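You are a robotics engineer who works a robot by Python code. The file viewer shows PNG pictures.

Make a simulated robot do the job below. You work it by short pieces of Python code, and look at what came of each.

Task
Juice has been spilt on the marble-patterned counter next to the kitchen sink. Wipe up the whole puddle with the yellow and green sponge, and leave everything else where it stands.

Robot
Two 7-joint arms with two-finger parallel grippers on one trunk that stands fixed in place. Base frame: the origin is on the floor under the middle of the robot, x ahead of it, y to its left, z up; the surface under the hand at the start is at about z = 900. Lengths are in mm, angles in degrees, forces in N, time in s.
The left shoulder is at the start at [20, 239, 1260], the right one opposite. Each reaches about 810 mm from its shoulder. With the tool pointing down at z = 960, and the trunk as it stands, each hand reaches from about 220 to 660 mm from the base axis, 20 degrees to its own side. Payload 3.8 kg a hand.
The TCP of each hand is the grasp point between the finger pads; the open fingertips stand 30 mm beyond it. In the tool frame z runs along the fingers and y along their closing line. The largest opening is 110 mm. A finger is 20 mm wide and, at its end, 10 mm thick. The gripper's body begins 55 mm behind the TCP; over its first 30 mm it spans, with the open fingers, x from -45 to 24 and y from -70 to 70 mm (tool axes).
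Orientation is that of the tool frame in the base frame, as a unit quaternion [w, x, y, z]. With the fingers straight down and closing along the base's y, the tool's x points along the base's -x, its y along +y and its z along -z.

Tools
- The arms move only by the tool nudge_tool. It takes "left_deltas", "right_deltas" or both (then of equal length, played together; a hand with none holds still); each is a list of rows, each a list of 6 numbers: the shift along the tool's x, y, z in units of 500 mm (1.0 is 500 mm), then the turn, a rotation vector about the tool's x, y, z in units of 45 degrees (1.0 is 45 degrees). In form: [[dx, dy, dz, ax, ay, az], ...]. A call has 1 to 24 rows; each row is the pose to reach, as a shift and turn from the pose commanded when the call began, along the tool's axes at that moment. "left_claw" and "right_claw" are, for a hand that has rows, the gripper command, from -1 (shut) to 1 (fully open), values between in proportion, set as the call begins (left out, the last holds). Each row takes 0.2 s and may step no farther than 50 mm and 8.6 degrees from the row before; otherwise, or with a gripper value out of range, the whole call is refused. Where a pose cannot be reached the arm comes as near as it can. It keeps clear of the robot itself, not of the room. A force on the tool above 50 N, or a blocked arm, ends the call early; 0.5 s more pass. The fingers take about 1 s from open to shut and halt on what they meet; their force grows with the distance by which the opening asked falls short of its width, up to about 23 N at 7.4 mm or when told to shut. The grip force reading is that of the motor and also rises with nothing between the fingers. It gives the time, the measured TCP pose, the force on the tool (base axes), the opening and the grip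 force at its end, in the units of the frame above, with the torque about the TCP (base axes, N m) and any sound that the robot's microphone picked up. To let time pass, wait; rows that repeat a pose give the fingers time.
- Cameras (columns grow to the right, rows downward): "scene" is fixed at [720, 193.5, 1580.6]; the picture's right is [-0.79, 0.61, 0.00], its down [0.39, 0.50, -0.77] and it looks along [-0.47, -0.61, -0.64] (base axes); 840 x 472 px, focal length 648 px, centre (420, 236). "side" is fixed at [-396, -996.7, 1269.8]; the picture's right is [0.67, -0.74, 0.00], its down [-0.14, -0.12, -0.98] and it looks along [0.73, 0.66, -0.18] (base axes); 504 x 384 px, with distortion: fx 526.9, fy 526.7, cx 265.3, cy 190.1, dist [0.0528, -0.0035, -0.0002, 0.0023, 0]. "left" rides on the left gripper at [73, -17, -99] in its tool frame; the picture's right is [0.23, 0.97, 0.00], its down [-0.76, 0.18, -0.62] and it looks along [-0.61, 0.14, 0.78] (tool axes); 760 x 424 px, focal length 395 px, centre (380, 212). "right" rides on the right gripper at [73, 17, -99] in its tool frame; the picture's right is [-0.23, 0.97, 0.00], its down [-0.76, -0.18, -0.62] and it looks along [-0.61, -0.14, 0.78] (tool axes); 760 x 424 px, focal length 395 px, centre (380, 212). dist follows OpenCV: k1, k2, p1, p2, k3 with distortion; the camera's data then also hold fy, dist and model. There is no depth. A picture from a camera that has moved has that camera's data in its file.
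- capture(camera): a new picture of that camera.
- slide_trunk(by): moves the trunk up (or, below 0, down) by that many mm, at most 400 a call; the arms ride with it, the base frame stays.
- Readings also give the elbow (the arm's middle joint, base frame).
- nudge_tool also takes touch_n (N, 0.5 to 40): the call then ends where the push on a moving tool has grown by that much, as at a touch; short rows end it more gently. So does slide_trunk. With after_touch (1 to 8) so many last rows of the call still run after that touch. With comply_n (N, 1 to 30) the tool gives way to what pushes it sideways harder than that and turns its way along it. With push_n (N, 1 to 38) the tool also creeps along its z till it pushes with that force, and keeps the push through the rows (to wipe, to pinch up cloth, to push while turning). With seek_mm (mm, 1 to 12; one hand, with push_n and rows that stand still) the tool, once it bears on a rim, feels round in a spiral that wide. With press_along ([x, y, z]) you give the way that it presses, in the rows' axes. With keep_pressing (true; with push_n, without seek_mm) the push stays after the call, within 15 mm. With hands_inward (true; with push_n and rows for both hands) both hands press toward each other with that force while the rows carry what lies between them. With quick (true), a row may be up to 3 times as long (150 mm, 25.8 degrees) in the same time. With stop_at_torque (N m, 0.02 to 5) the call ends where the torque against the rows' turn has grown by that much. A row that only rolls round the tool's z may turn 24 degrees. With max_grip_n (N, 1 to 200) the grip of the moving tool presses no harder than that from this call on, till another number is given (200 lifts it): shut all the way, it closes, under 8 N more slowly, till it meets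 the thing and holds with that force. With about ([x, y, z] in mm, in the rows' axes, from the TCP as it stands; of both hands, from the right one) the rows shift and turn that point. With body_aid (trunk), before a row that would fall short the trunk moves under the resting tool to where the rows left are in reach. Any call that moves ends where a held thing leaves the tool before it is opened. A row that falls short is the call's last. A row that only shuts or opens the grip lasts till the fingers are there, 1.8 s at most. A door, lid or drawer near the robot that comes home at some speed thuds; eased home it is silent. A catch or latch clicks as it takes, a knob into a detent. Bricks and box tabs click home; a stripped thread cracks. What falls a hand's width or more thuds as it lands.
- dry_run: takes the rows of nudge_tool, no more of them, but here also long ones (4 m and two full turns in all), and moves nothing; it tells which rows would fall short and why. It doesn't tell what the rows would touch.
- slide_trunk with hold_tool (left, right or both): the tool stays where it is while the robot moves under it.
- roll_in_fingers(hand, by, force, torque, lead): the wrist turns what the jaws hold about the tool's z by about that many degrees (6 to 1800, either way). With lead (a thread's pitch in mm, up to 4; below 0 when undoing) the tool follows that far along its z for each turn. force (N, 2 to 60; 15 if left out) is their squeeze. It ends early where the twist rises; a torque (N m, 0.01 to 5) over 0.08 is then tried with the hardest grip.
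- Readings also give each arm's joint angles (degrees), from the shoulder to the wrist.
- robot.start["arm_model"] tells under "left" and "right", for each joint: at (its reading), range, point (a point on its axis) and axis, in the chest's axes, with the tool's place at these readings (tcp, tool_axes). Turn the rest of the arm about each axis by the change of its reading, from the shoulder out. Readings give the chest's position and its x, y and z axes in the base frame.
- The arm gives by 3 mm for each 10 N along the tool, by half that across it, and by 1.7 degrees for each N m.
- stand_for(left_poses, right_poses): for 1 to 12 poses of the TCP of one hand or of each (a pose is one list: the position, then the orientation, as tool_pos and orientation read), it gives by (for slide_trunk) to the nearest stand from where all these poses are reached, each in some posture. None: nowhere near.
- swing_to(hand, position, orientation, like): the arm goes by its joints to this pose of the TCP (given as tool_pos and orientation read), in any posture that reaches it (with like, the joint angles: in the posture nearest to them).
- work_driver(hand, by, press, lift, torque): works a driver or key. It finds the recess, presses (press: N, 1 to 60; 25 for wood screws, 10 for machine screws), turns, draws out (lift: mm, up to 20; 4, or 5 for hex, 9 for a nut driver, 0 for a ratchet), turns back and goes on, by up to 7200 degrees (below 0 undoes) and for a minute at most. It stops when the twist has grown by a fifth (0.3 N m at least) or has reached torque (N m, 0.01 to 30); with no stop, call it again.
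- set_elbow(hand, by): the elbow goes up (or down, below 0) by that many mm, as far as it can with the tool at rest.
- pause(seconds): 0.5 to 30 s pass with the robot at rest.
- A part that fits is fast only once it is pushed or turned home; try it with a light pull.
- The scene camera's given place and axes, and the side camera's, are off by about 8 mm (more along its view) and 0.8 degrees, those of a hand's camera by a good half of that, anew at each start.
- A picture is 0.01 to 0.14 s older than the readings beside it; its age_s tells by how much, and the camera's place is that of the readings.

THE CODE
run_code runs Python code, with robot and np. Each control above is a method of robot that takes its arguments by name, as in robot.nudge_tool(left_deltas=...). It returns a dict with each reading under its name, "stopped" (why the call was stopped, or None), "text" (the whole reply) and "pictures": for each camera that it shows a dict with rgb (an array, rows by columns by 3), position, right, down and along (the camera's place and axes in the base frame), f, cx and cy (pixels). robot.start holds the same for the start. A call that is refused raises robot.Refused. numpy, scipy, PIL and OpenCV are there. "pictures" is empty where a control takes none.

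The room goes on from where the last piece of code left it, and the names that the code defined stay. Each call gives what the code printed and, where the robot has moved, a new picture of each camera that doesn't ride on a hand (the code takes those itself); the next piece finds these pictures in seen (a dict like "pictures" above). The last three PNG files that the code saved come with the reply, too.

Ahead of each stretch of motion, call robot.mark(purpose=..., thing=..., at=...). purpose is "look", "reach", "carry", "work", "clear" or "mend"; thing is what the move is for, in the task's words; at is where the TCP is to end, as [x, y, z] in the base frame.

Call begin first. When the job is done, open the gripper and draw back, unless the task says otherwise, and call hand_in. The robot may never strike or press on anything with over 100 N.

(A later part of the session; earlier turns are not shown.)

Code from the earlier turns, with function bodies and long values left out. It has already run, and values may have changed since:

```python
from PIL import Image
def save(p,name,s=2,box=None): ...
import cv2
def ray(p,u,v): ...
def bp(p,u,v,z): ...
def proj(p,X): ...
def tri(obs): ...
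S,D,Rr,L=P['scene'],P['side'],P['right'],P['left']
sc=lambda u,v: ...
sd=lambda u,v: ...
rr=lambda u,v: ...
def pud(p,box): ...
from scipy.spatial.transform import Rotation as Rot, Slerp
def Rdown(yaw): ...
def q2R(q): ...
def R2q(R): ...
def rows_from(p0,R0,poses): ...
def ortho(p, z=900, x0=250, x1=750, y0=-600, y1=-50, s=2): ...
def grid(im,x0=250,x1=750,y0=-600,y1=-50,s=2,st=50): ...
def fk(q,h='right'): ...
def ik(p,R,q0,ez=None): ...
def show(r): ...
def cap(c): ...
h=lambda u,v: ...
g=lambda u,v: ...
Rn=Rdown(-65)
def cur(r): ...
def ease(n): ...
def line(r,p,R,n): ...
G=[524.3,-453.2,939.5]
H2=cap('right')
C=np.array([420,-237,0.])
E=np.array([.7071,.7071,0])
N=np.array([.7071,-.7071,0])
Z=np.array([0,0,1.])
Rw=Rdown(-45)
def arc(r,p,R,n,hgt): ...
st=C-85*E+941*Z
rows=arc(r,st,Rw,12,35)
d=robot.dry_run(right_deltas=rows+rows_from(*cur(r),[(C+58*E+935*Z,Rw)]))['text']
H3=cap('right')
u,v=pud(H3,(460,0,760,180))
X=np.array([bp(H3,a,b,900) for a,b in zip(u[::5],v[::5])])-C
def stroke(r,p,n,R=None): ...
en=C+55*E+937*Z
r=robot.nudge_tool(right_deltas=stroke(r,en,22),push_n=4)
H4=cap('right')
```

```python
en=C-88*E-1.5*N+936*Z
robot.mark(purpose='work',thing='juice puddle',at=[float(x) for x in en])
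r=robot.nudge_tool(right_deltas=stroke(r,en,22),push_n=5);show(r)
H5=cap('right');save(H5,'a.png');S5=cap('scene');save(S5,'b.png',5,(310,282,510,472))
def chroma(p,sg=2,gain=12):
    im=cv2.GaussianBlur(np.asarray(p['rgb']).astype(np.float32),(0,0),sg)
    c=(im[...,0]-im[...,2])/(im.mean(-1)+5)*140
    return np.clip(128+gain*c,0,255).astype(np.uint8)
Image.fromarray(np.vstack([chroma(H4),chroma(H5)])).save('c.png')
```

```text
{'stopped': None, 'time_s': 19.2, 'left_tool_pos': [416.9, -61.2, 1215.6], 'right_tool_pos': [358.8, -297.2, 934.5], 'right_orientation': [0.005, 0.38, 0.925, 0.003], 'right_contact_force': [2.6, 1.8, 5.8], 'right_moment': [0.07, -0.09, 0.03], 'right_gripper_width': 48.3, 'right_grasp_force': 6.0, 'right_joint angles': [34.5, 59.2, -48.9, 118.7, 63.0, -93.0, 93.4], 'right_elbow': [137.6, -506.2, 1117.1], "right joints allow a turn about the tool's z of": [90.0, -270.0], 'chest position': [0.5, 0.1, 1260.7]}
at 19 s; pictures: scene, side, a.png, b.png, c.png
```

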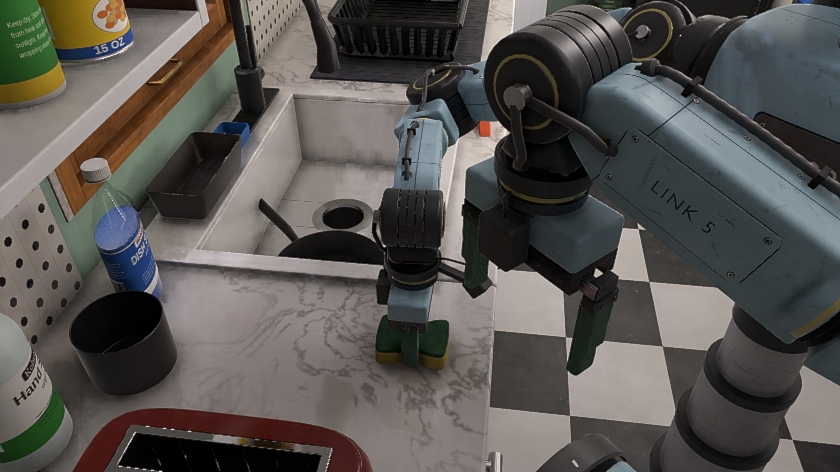

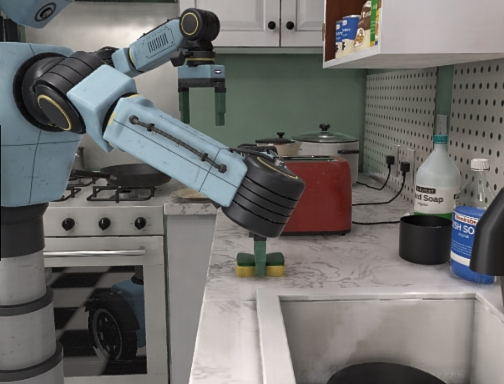

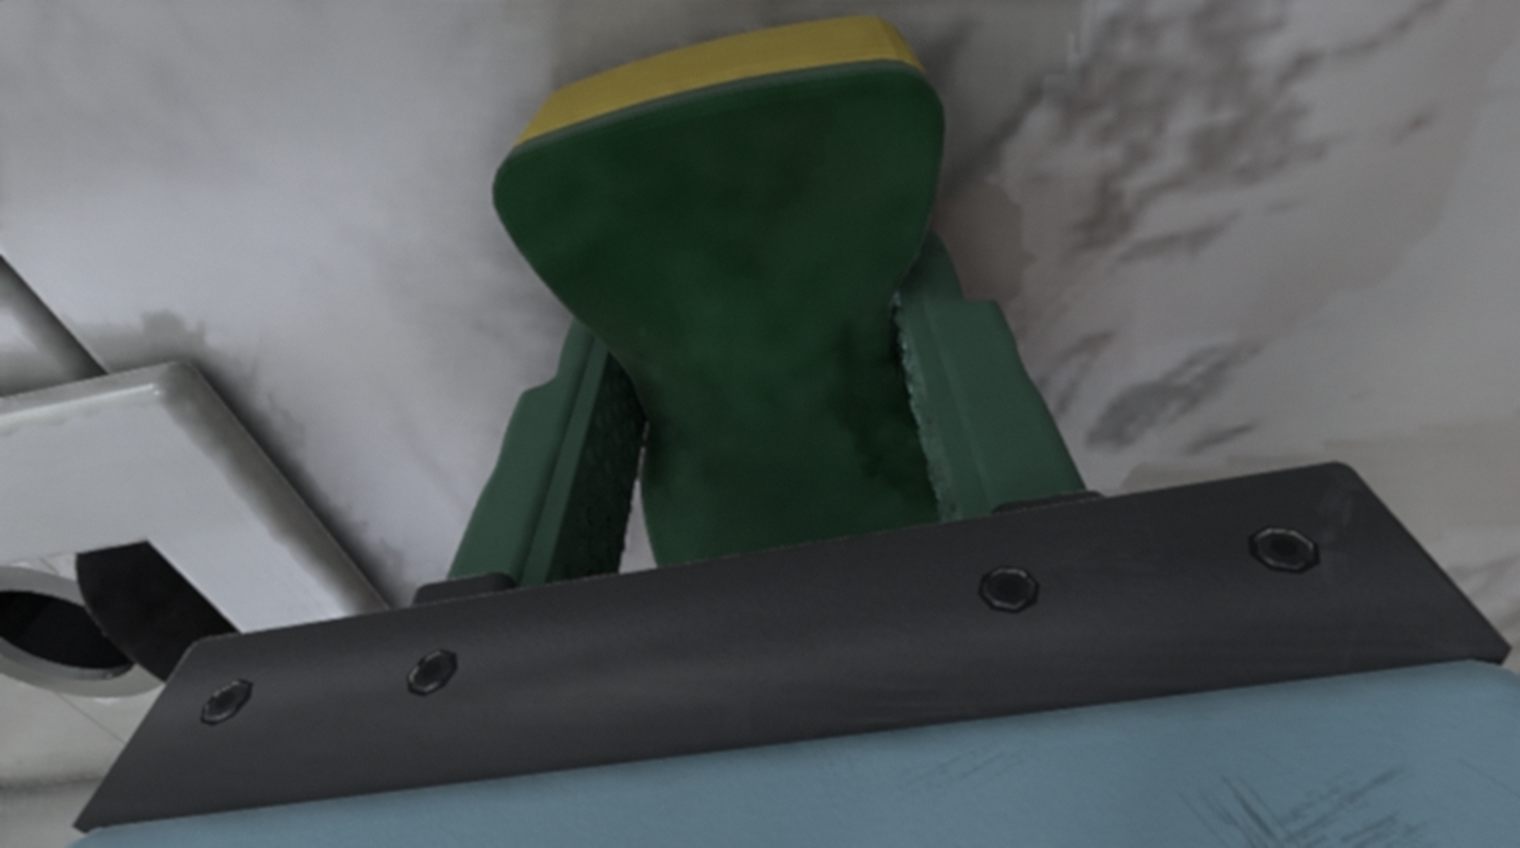

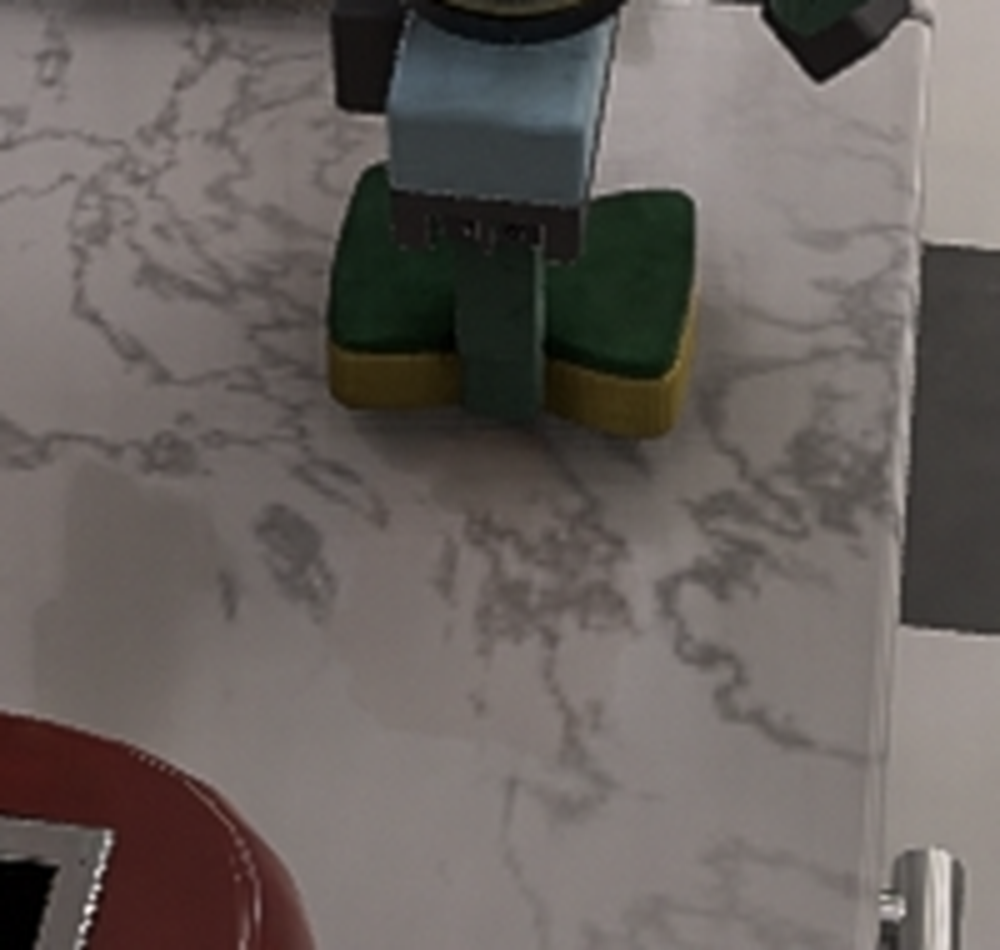

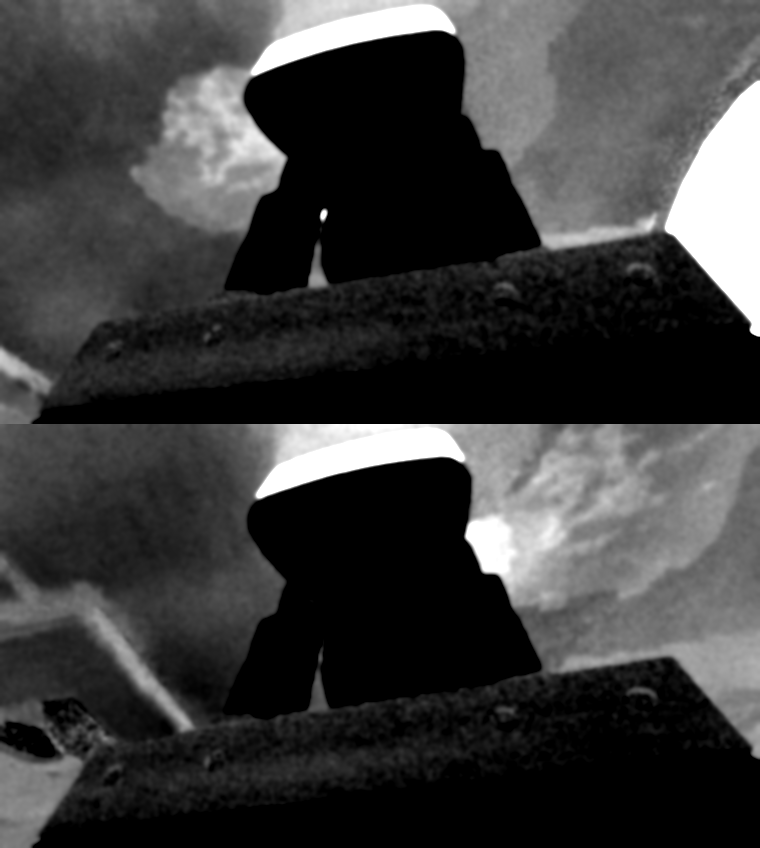

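```python
kw=dict(x0=340,x1=500,y0=-320,y1=-150,s=3)
def och(p,off=(0,0),sg=3):
    q=dict(p);q['position']=p['position']-np.array([*off,0]);im=ortho(q,900,**kw)
    f=cv2.GaussianBlur(im.astype(np.float32),(0,0),sg)
    c=(f[...,0]-f[...,1])/(f.mean(-1)+1)*100
    return im,c
def panel(ps,name):
    top=[];bot=[]
    for p,off in ps:
        im,c=och(p,off);ok=(np.abs(c)<12)&(im.min(-1)>60);m=np.median(c[ok]);mi=np.median(im[ok],axis=0)
        top.append(np.clip((im-mi)*2.2+140,0,255).astype(np.uint8));bot.append(cv2.applyColorMap(np.clip(100+(c-m)*30,0,255).astype(np.uint8),cv2.COLORMAP_VIRIDIS)[...,::-1])
    Image.fromarray(np.vstack([np.hstack(top),np.hstack(bot)])).save(name)
panel([(H4,(0,0)),(H5,(0,0)),(S5,(8,26))],'a.png')
def samp(p,e,n,off=(0,0),k=3):
    u,v=proj(p,C+e*E+n*N+900*Z+[*off,0]).astype(int);return np.asarray(p['rgb'])[max(v-k,0):v+k+1,u-k:u+k+1].reshape(-1,3).mean(0)
for nm,p,off in (('H4',H4,(0,0)),('H5',H5,(0,0)),('S5',S5,(8,26)),('S0',S,(8,26))):
    print(nm)
    for e in (-15,15): print('  ',e,[samp(p,e,n,off,2) for n in (12,20,38,60)])
```

```text
H4
   -15 [array([165.6, 162.6, 165.5]), array([166.3, 163.9, 166.5]), array([57.2, 80.6, 70.1]), array([43.8, 63.8, 54.9])]
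   15 [array([42.2, 62.2, 53.3]), array([24.7, 38. , 31.4]), array([16.4, 25.8, 20.6]), array([35.8, 57.4, 43. ])]
H5
   -15 [array([115.4, 113.4, 114.5]), array([113. , 111. , 112.5]), array([93.2, 92.9, 95.2]), array([116.4, 117. , 118.9])]
   15 [array([116.5, 115. , 116.3]), array([113.5, 112.3, 112.4]), array([115.2, 115.8, 116.6]), array([112.5, 112.1, 113. ])]
S5
   -15 [array([109.1,  99.2,  96. ]), array([113.2, 103.2, 100. ]), array([109.6, 100.8,  98.1]), array([92. , 85.4, 83.1])]
   15 [array([122.7, 113.7, 110.3]), array([118.8, 109.4, 106.4]), array([110.2, 102.4,  99.4]), array([102.8,  95.7,  92.8])]
S0
   -15 [array([120.7,  86.3,  61.7]), array([119.4,  86.1,  62.4]), array([132. , 120.4, 113.7]), array([118.6, 110.1, 107. ])]
   15 [array([120.1,  88.2,  65.2]), array([114.,  84.,  62.]), array([131.6, 123. , 119.8]), array([123.4, 114.4, 110.8])]
at 19 s; pictures: a.png
```

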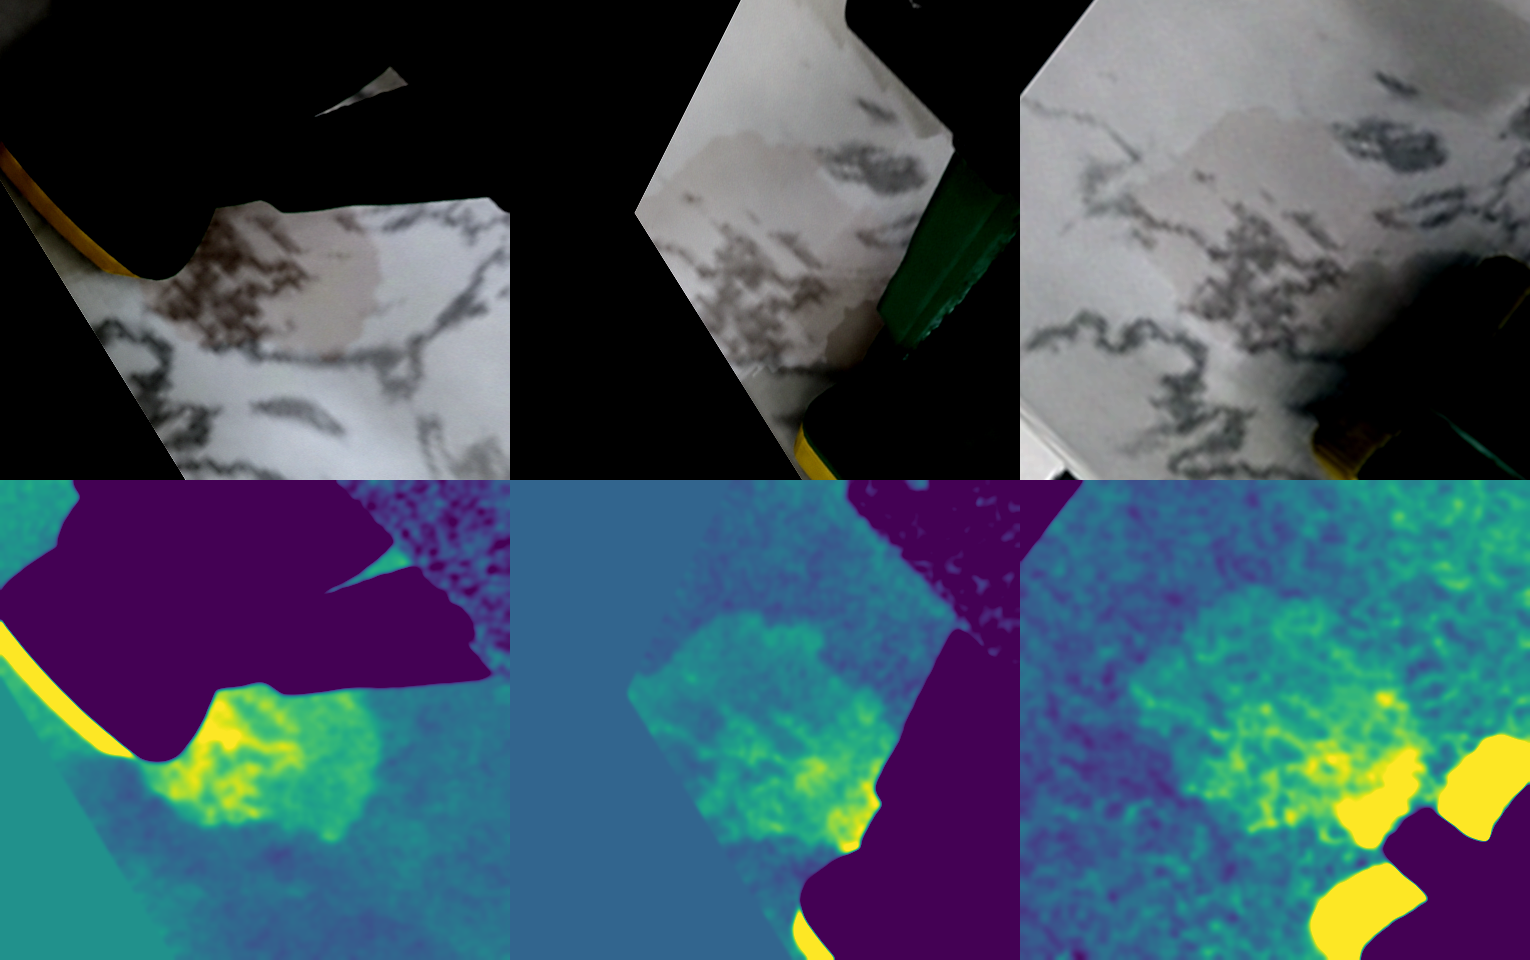

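```python
en=C+62*E-1.5*N+935*Z
robot.mark(purpose='work',thing='juice puddle',at=[float(x) for x in en])
r=robot.nudge_tool(right_deltas=stroke(r,en,24),push_n=5);show(r);print(r['left_contact_force'])
H6=cap('right');save(H6,'a.png');save(cap('side'),'c.png',8,(200,200,320,300))
panel([(H4,(0,0)),(H6,(0,0))],'b.png')
```

```text
{'stopped': None, 'time_s': 24.4, 'left_tool_pos': [416.5, -61.7, 1215.8], 'right_tool_pos': [462.4, -195.4, 934.5], 'right_orientation': [-0.005, 0.383, 0.924, -0.005], 'right_contact_force': [-2.4, -1.4, 5.2], 'right_moment': [-0.07, 0.07, 0.0], 'right_gripper_width': 48.1, 'right_grasp_force': 5.9, 'right_joint angles': [48.9, 32.9, -54.8, 93.9, 57.1, -101.1, 92.3], 'right_elbow': [244.5, -394.1, 1084.5], "right joints allow a turn about the tool's z of": [90.0, -270.0], 'chest position': [0.1, -0.4, 1260.6]}
[0.5, 0.0, -0.4]
at 24 s; pictures: scene, side, a.png, c.png, b.png
```

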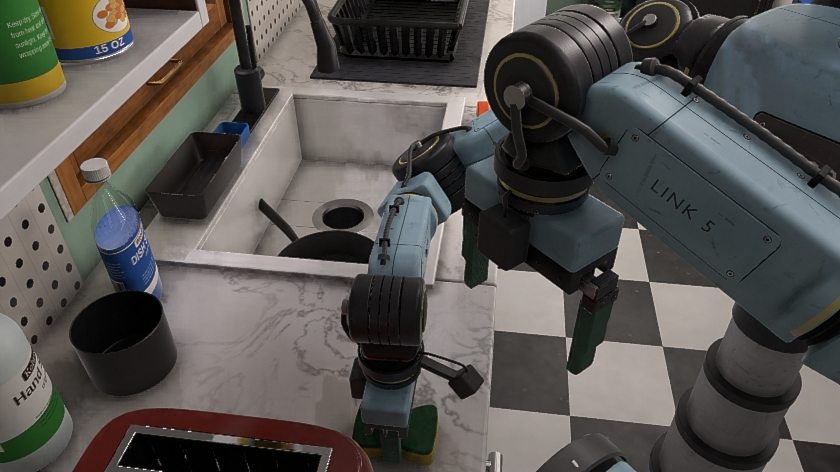

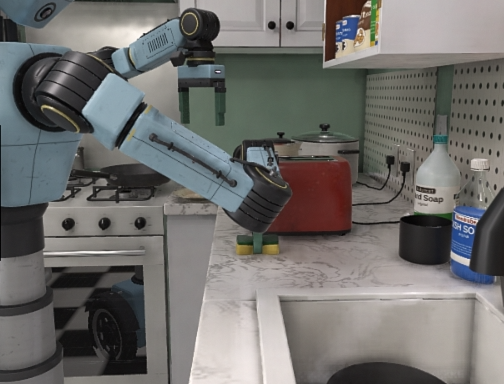

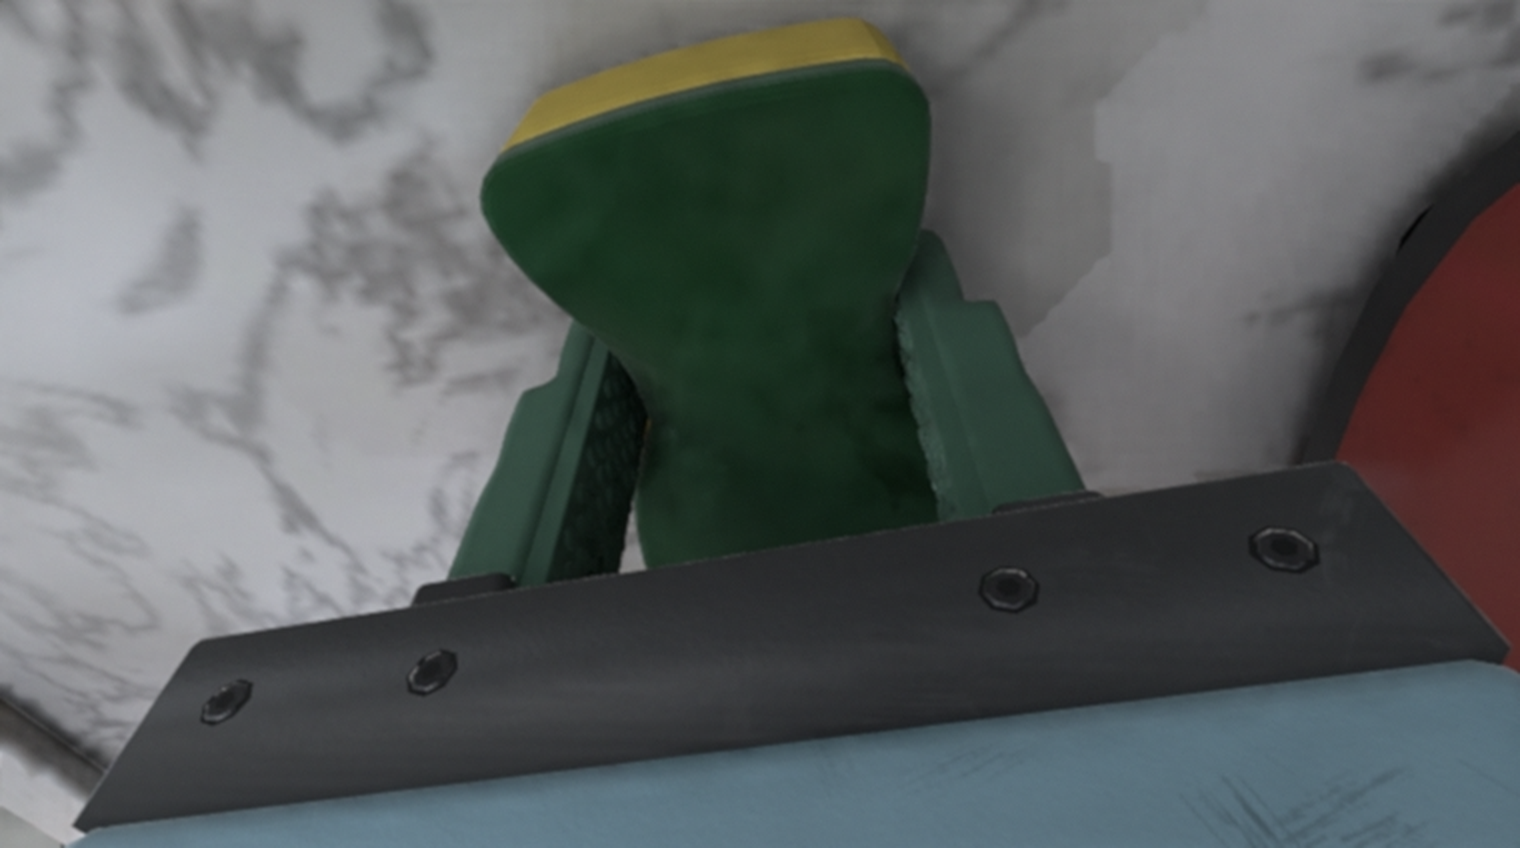

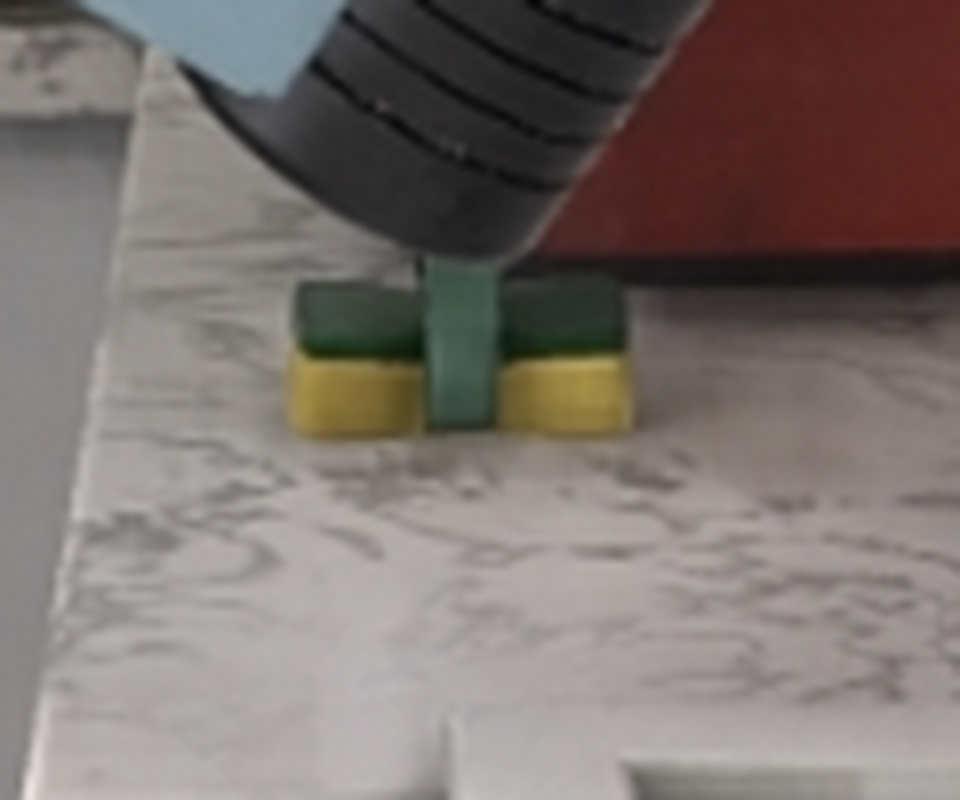

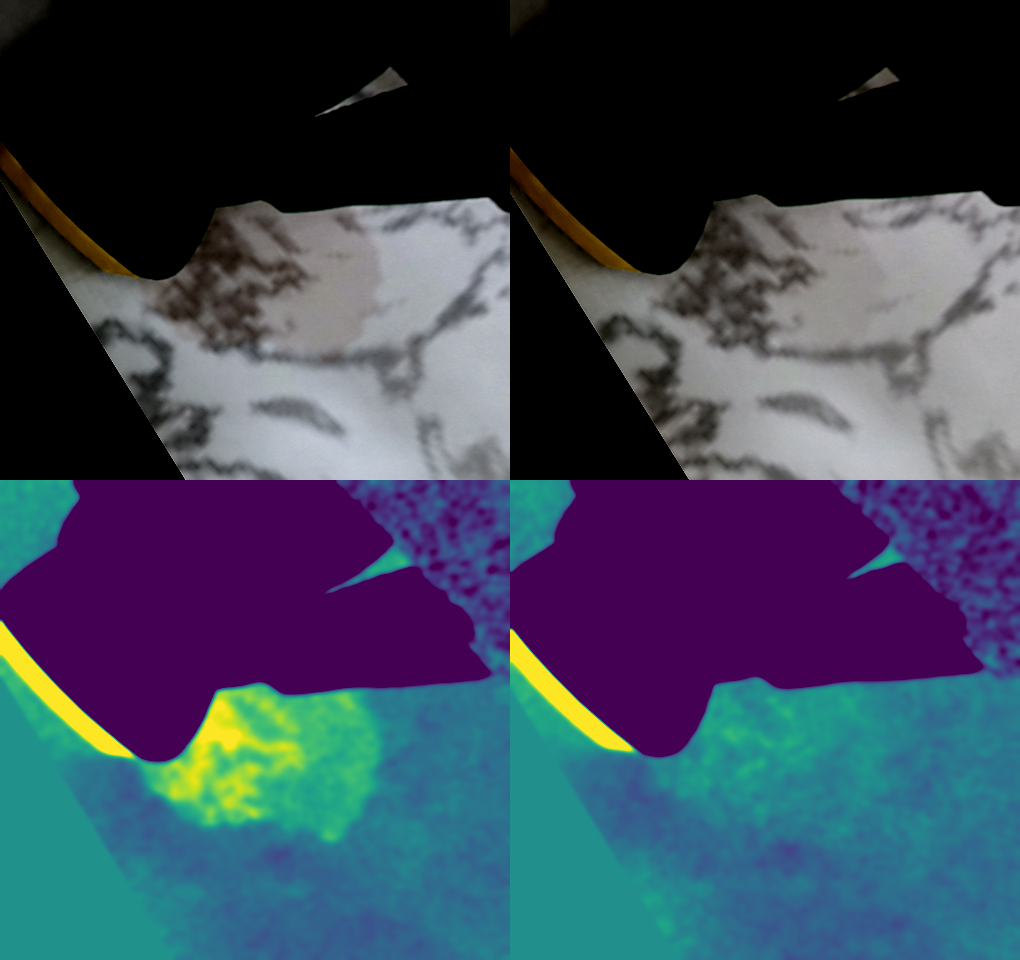

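```python
en=C-88*E-1.5*N+935*Z
robot.mark(purpose='work',thing='juice puddle',at=[float(x) for x in en])
r=robot.nudge_tool(right_deltas=stroke(r,en,24),push_n=5);show(r);print(r['left_contact_force'])
H7=cap('right');save(H7,'a.png');S7=cap('scene');save(S7,'c.png',5,(310,282,510,472))
panel([(H5,(0,0)),(H7,(0,0)),(S7,(8,26))],'b.png')
```

```text
{'stopped': None, 'time_s': 29.7, 'left_tool_pos': [417.0, -61.3, 1215.6], 'right_tool_pos': [356.4, -294.9, 932.9], 'right_orientation': [0.0, 0.381, 0.924, 0.005], 'right_contact_force': [1.7, 2.0, 5.2], 'right_moment': [0.06, -0.05, -0.01], 'right_gripper_width': 48.1, 'right_grasp_force': 6.6, 'right_joint angles': [33.1, 58.4, -47.2, 118.7, 62.8, -93.9, 93.4], 'right_elbow': [141.5, -502.5, 1116.6], "right joints allow a turn about the tool's z of": [90.0, -270.0], 'chest position': [0.6, 0.1, 1260.6]}
[-0.9, -0.4, 0.0]
at 30 s; pictures: scene, side, a.png, c.png, b.png
```

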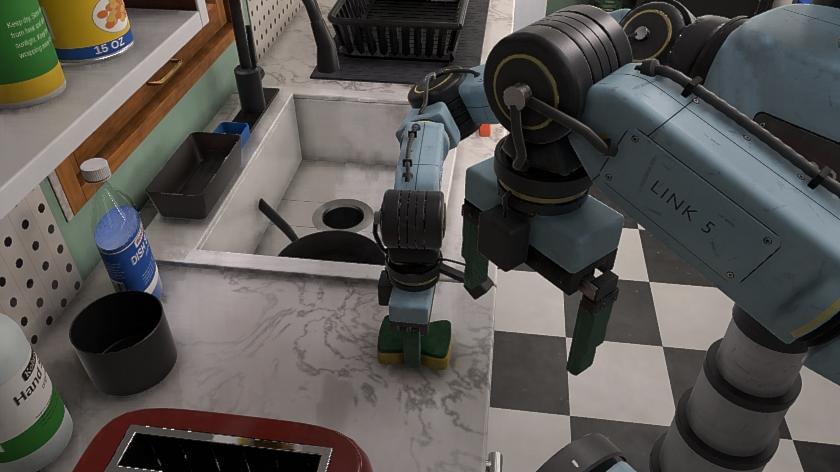

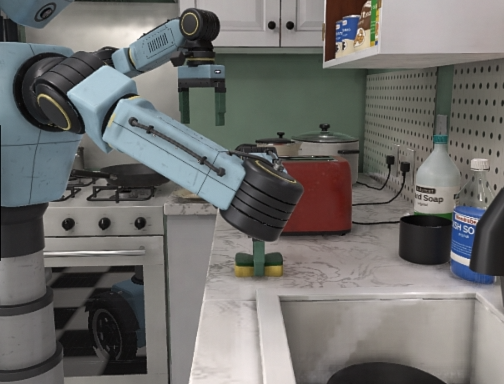

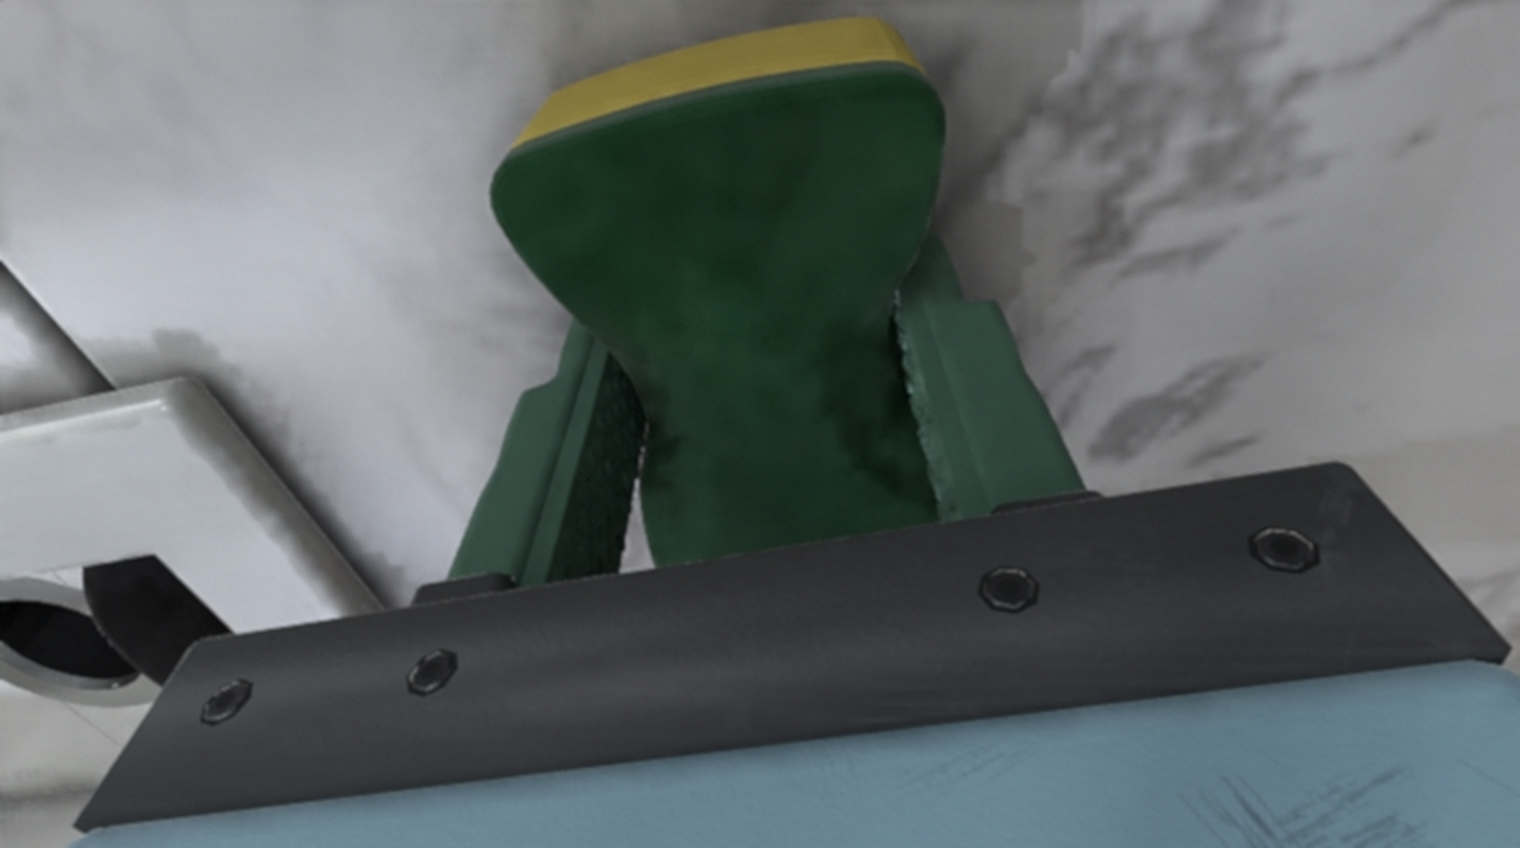

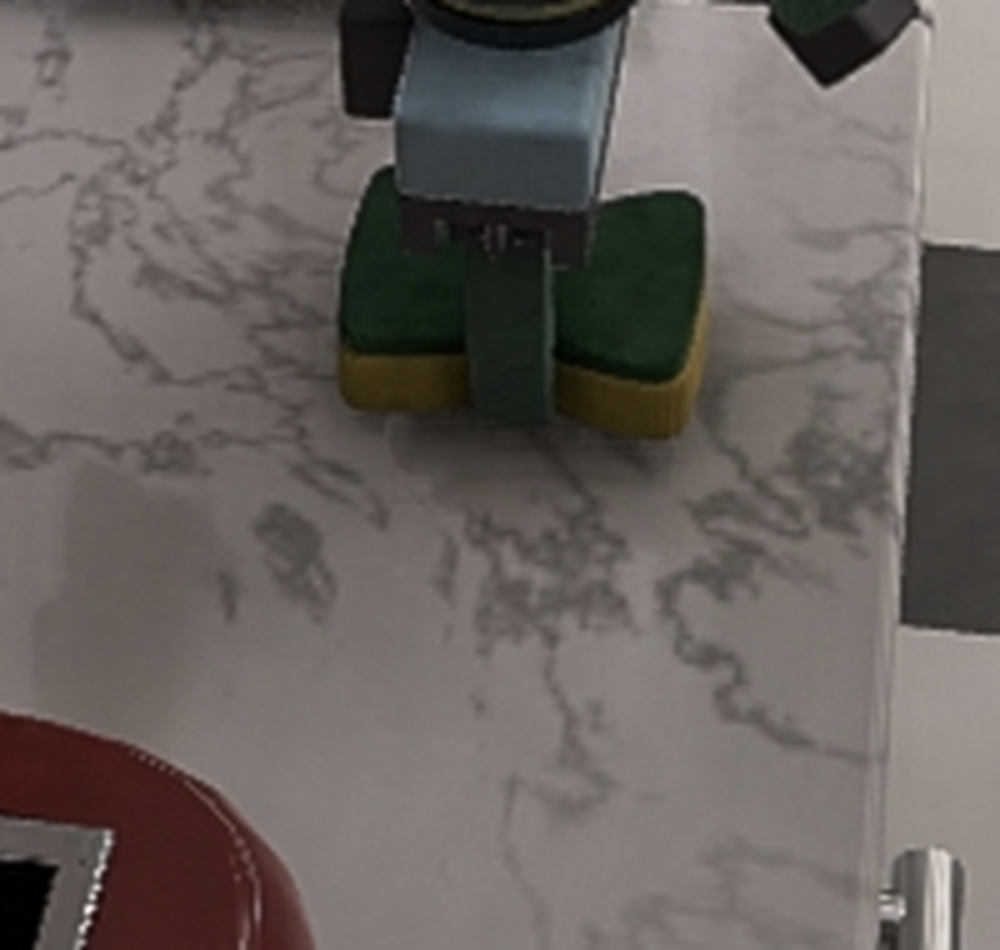

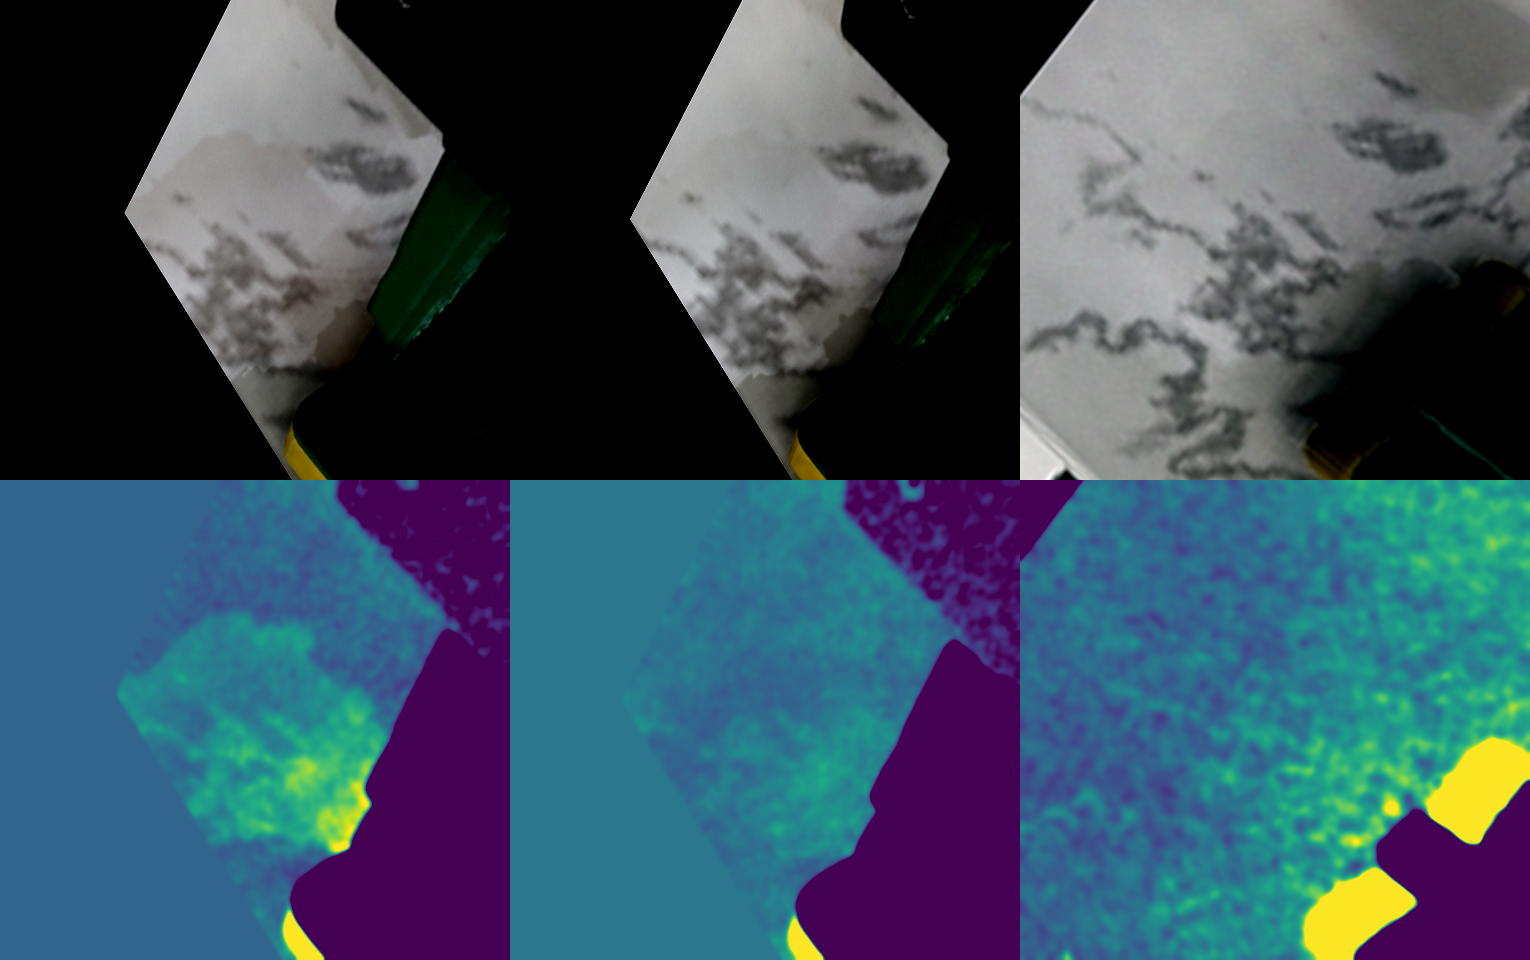

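```python
home=[524,-453,939]
rows=arc(r,home,Rn,12,35)
d=robot.dry_run(right_deltas=rows)['text'];print(d)
if 'short:' not in d:
    robot.mark(purpose='carry',thing='yellow and green sponge',at=home)
    r=robot.nudge_tool(right_deltas=rows);show(r)
S8=cap('scene');save(S8,'a.png',4,(180,260,510,472));save(cap('side'),'c.png',6,(200,200,420,310))
kw=dict(x0=290,x1=520,y0=-370,y1=-120,s=3)
panel([(S,(8,26)),(S8,(8,26))],'b.png')
```

```text
every row is in reach
{'stopped': None, 'time_s': 32.4, 'left_tool_pos': [415.6, -62.0, 1217.0], 'right_tool_pos': [522.2, -454.2, 938.7], 'right_orientation': [0.002, 0.538, 0.843, -0.003], 'right_contact_force': [0.1, 0.0, -1.0], 'right_moment': [0.02, 0.03, 0.0], 'right_gripper_width': 47.8, 'right_grasp_force': 6.3, 'right_joint angles': [52.6, 46.0, -44.3, 62.6, 59.9, -92.2, 70.7], 'right_elbow': [224.9, -455.1, 1132.7], "right joints allow a turn about the tool's z of": [150.0, -240.0], 'chest position': [0.7, -0.4, 1260.6]}
at 32 s; pictures: scene, side, a.png, c.png, b.png
```

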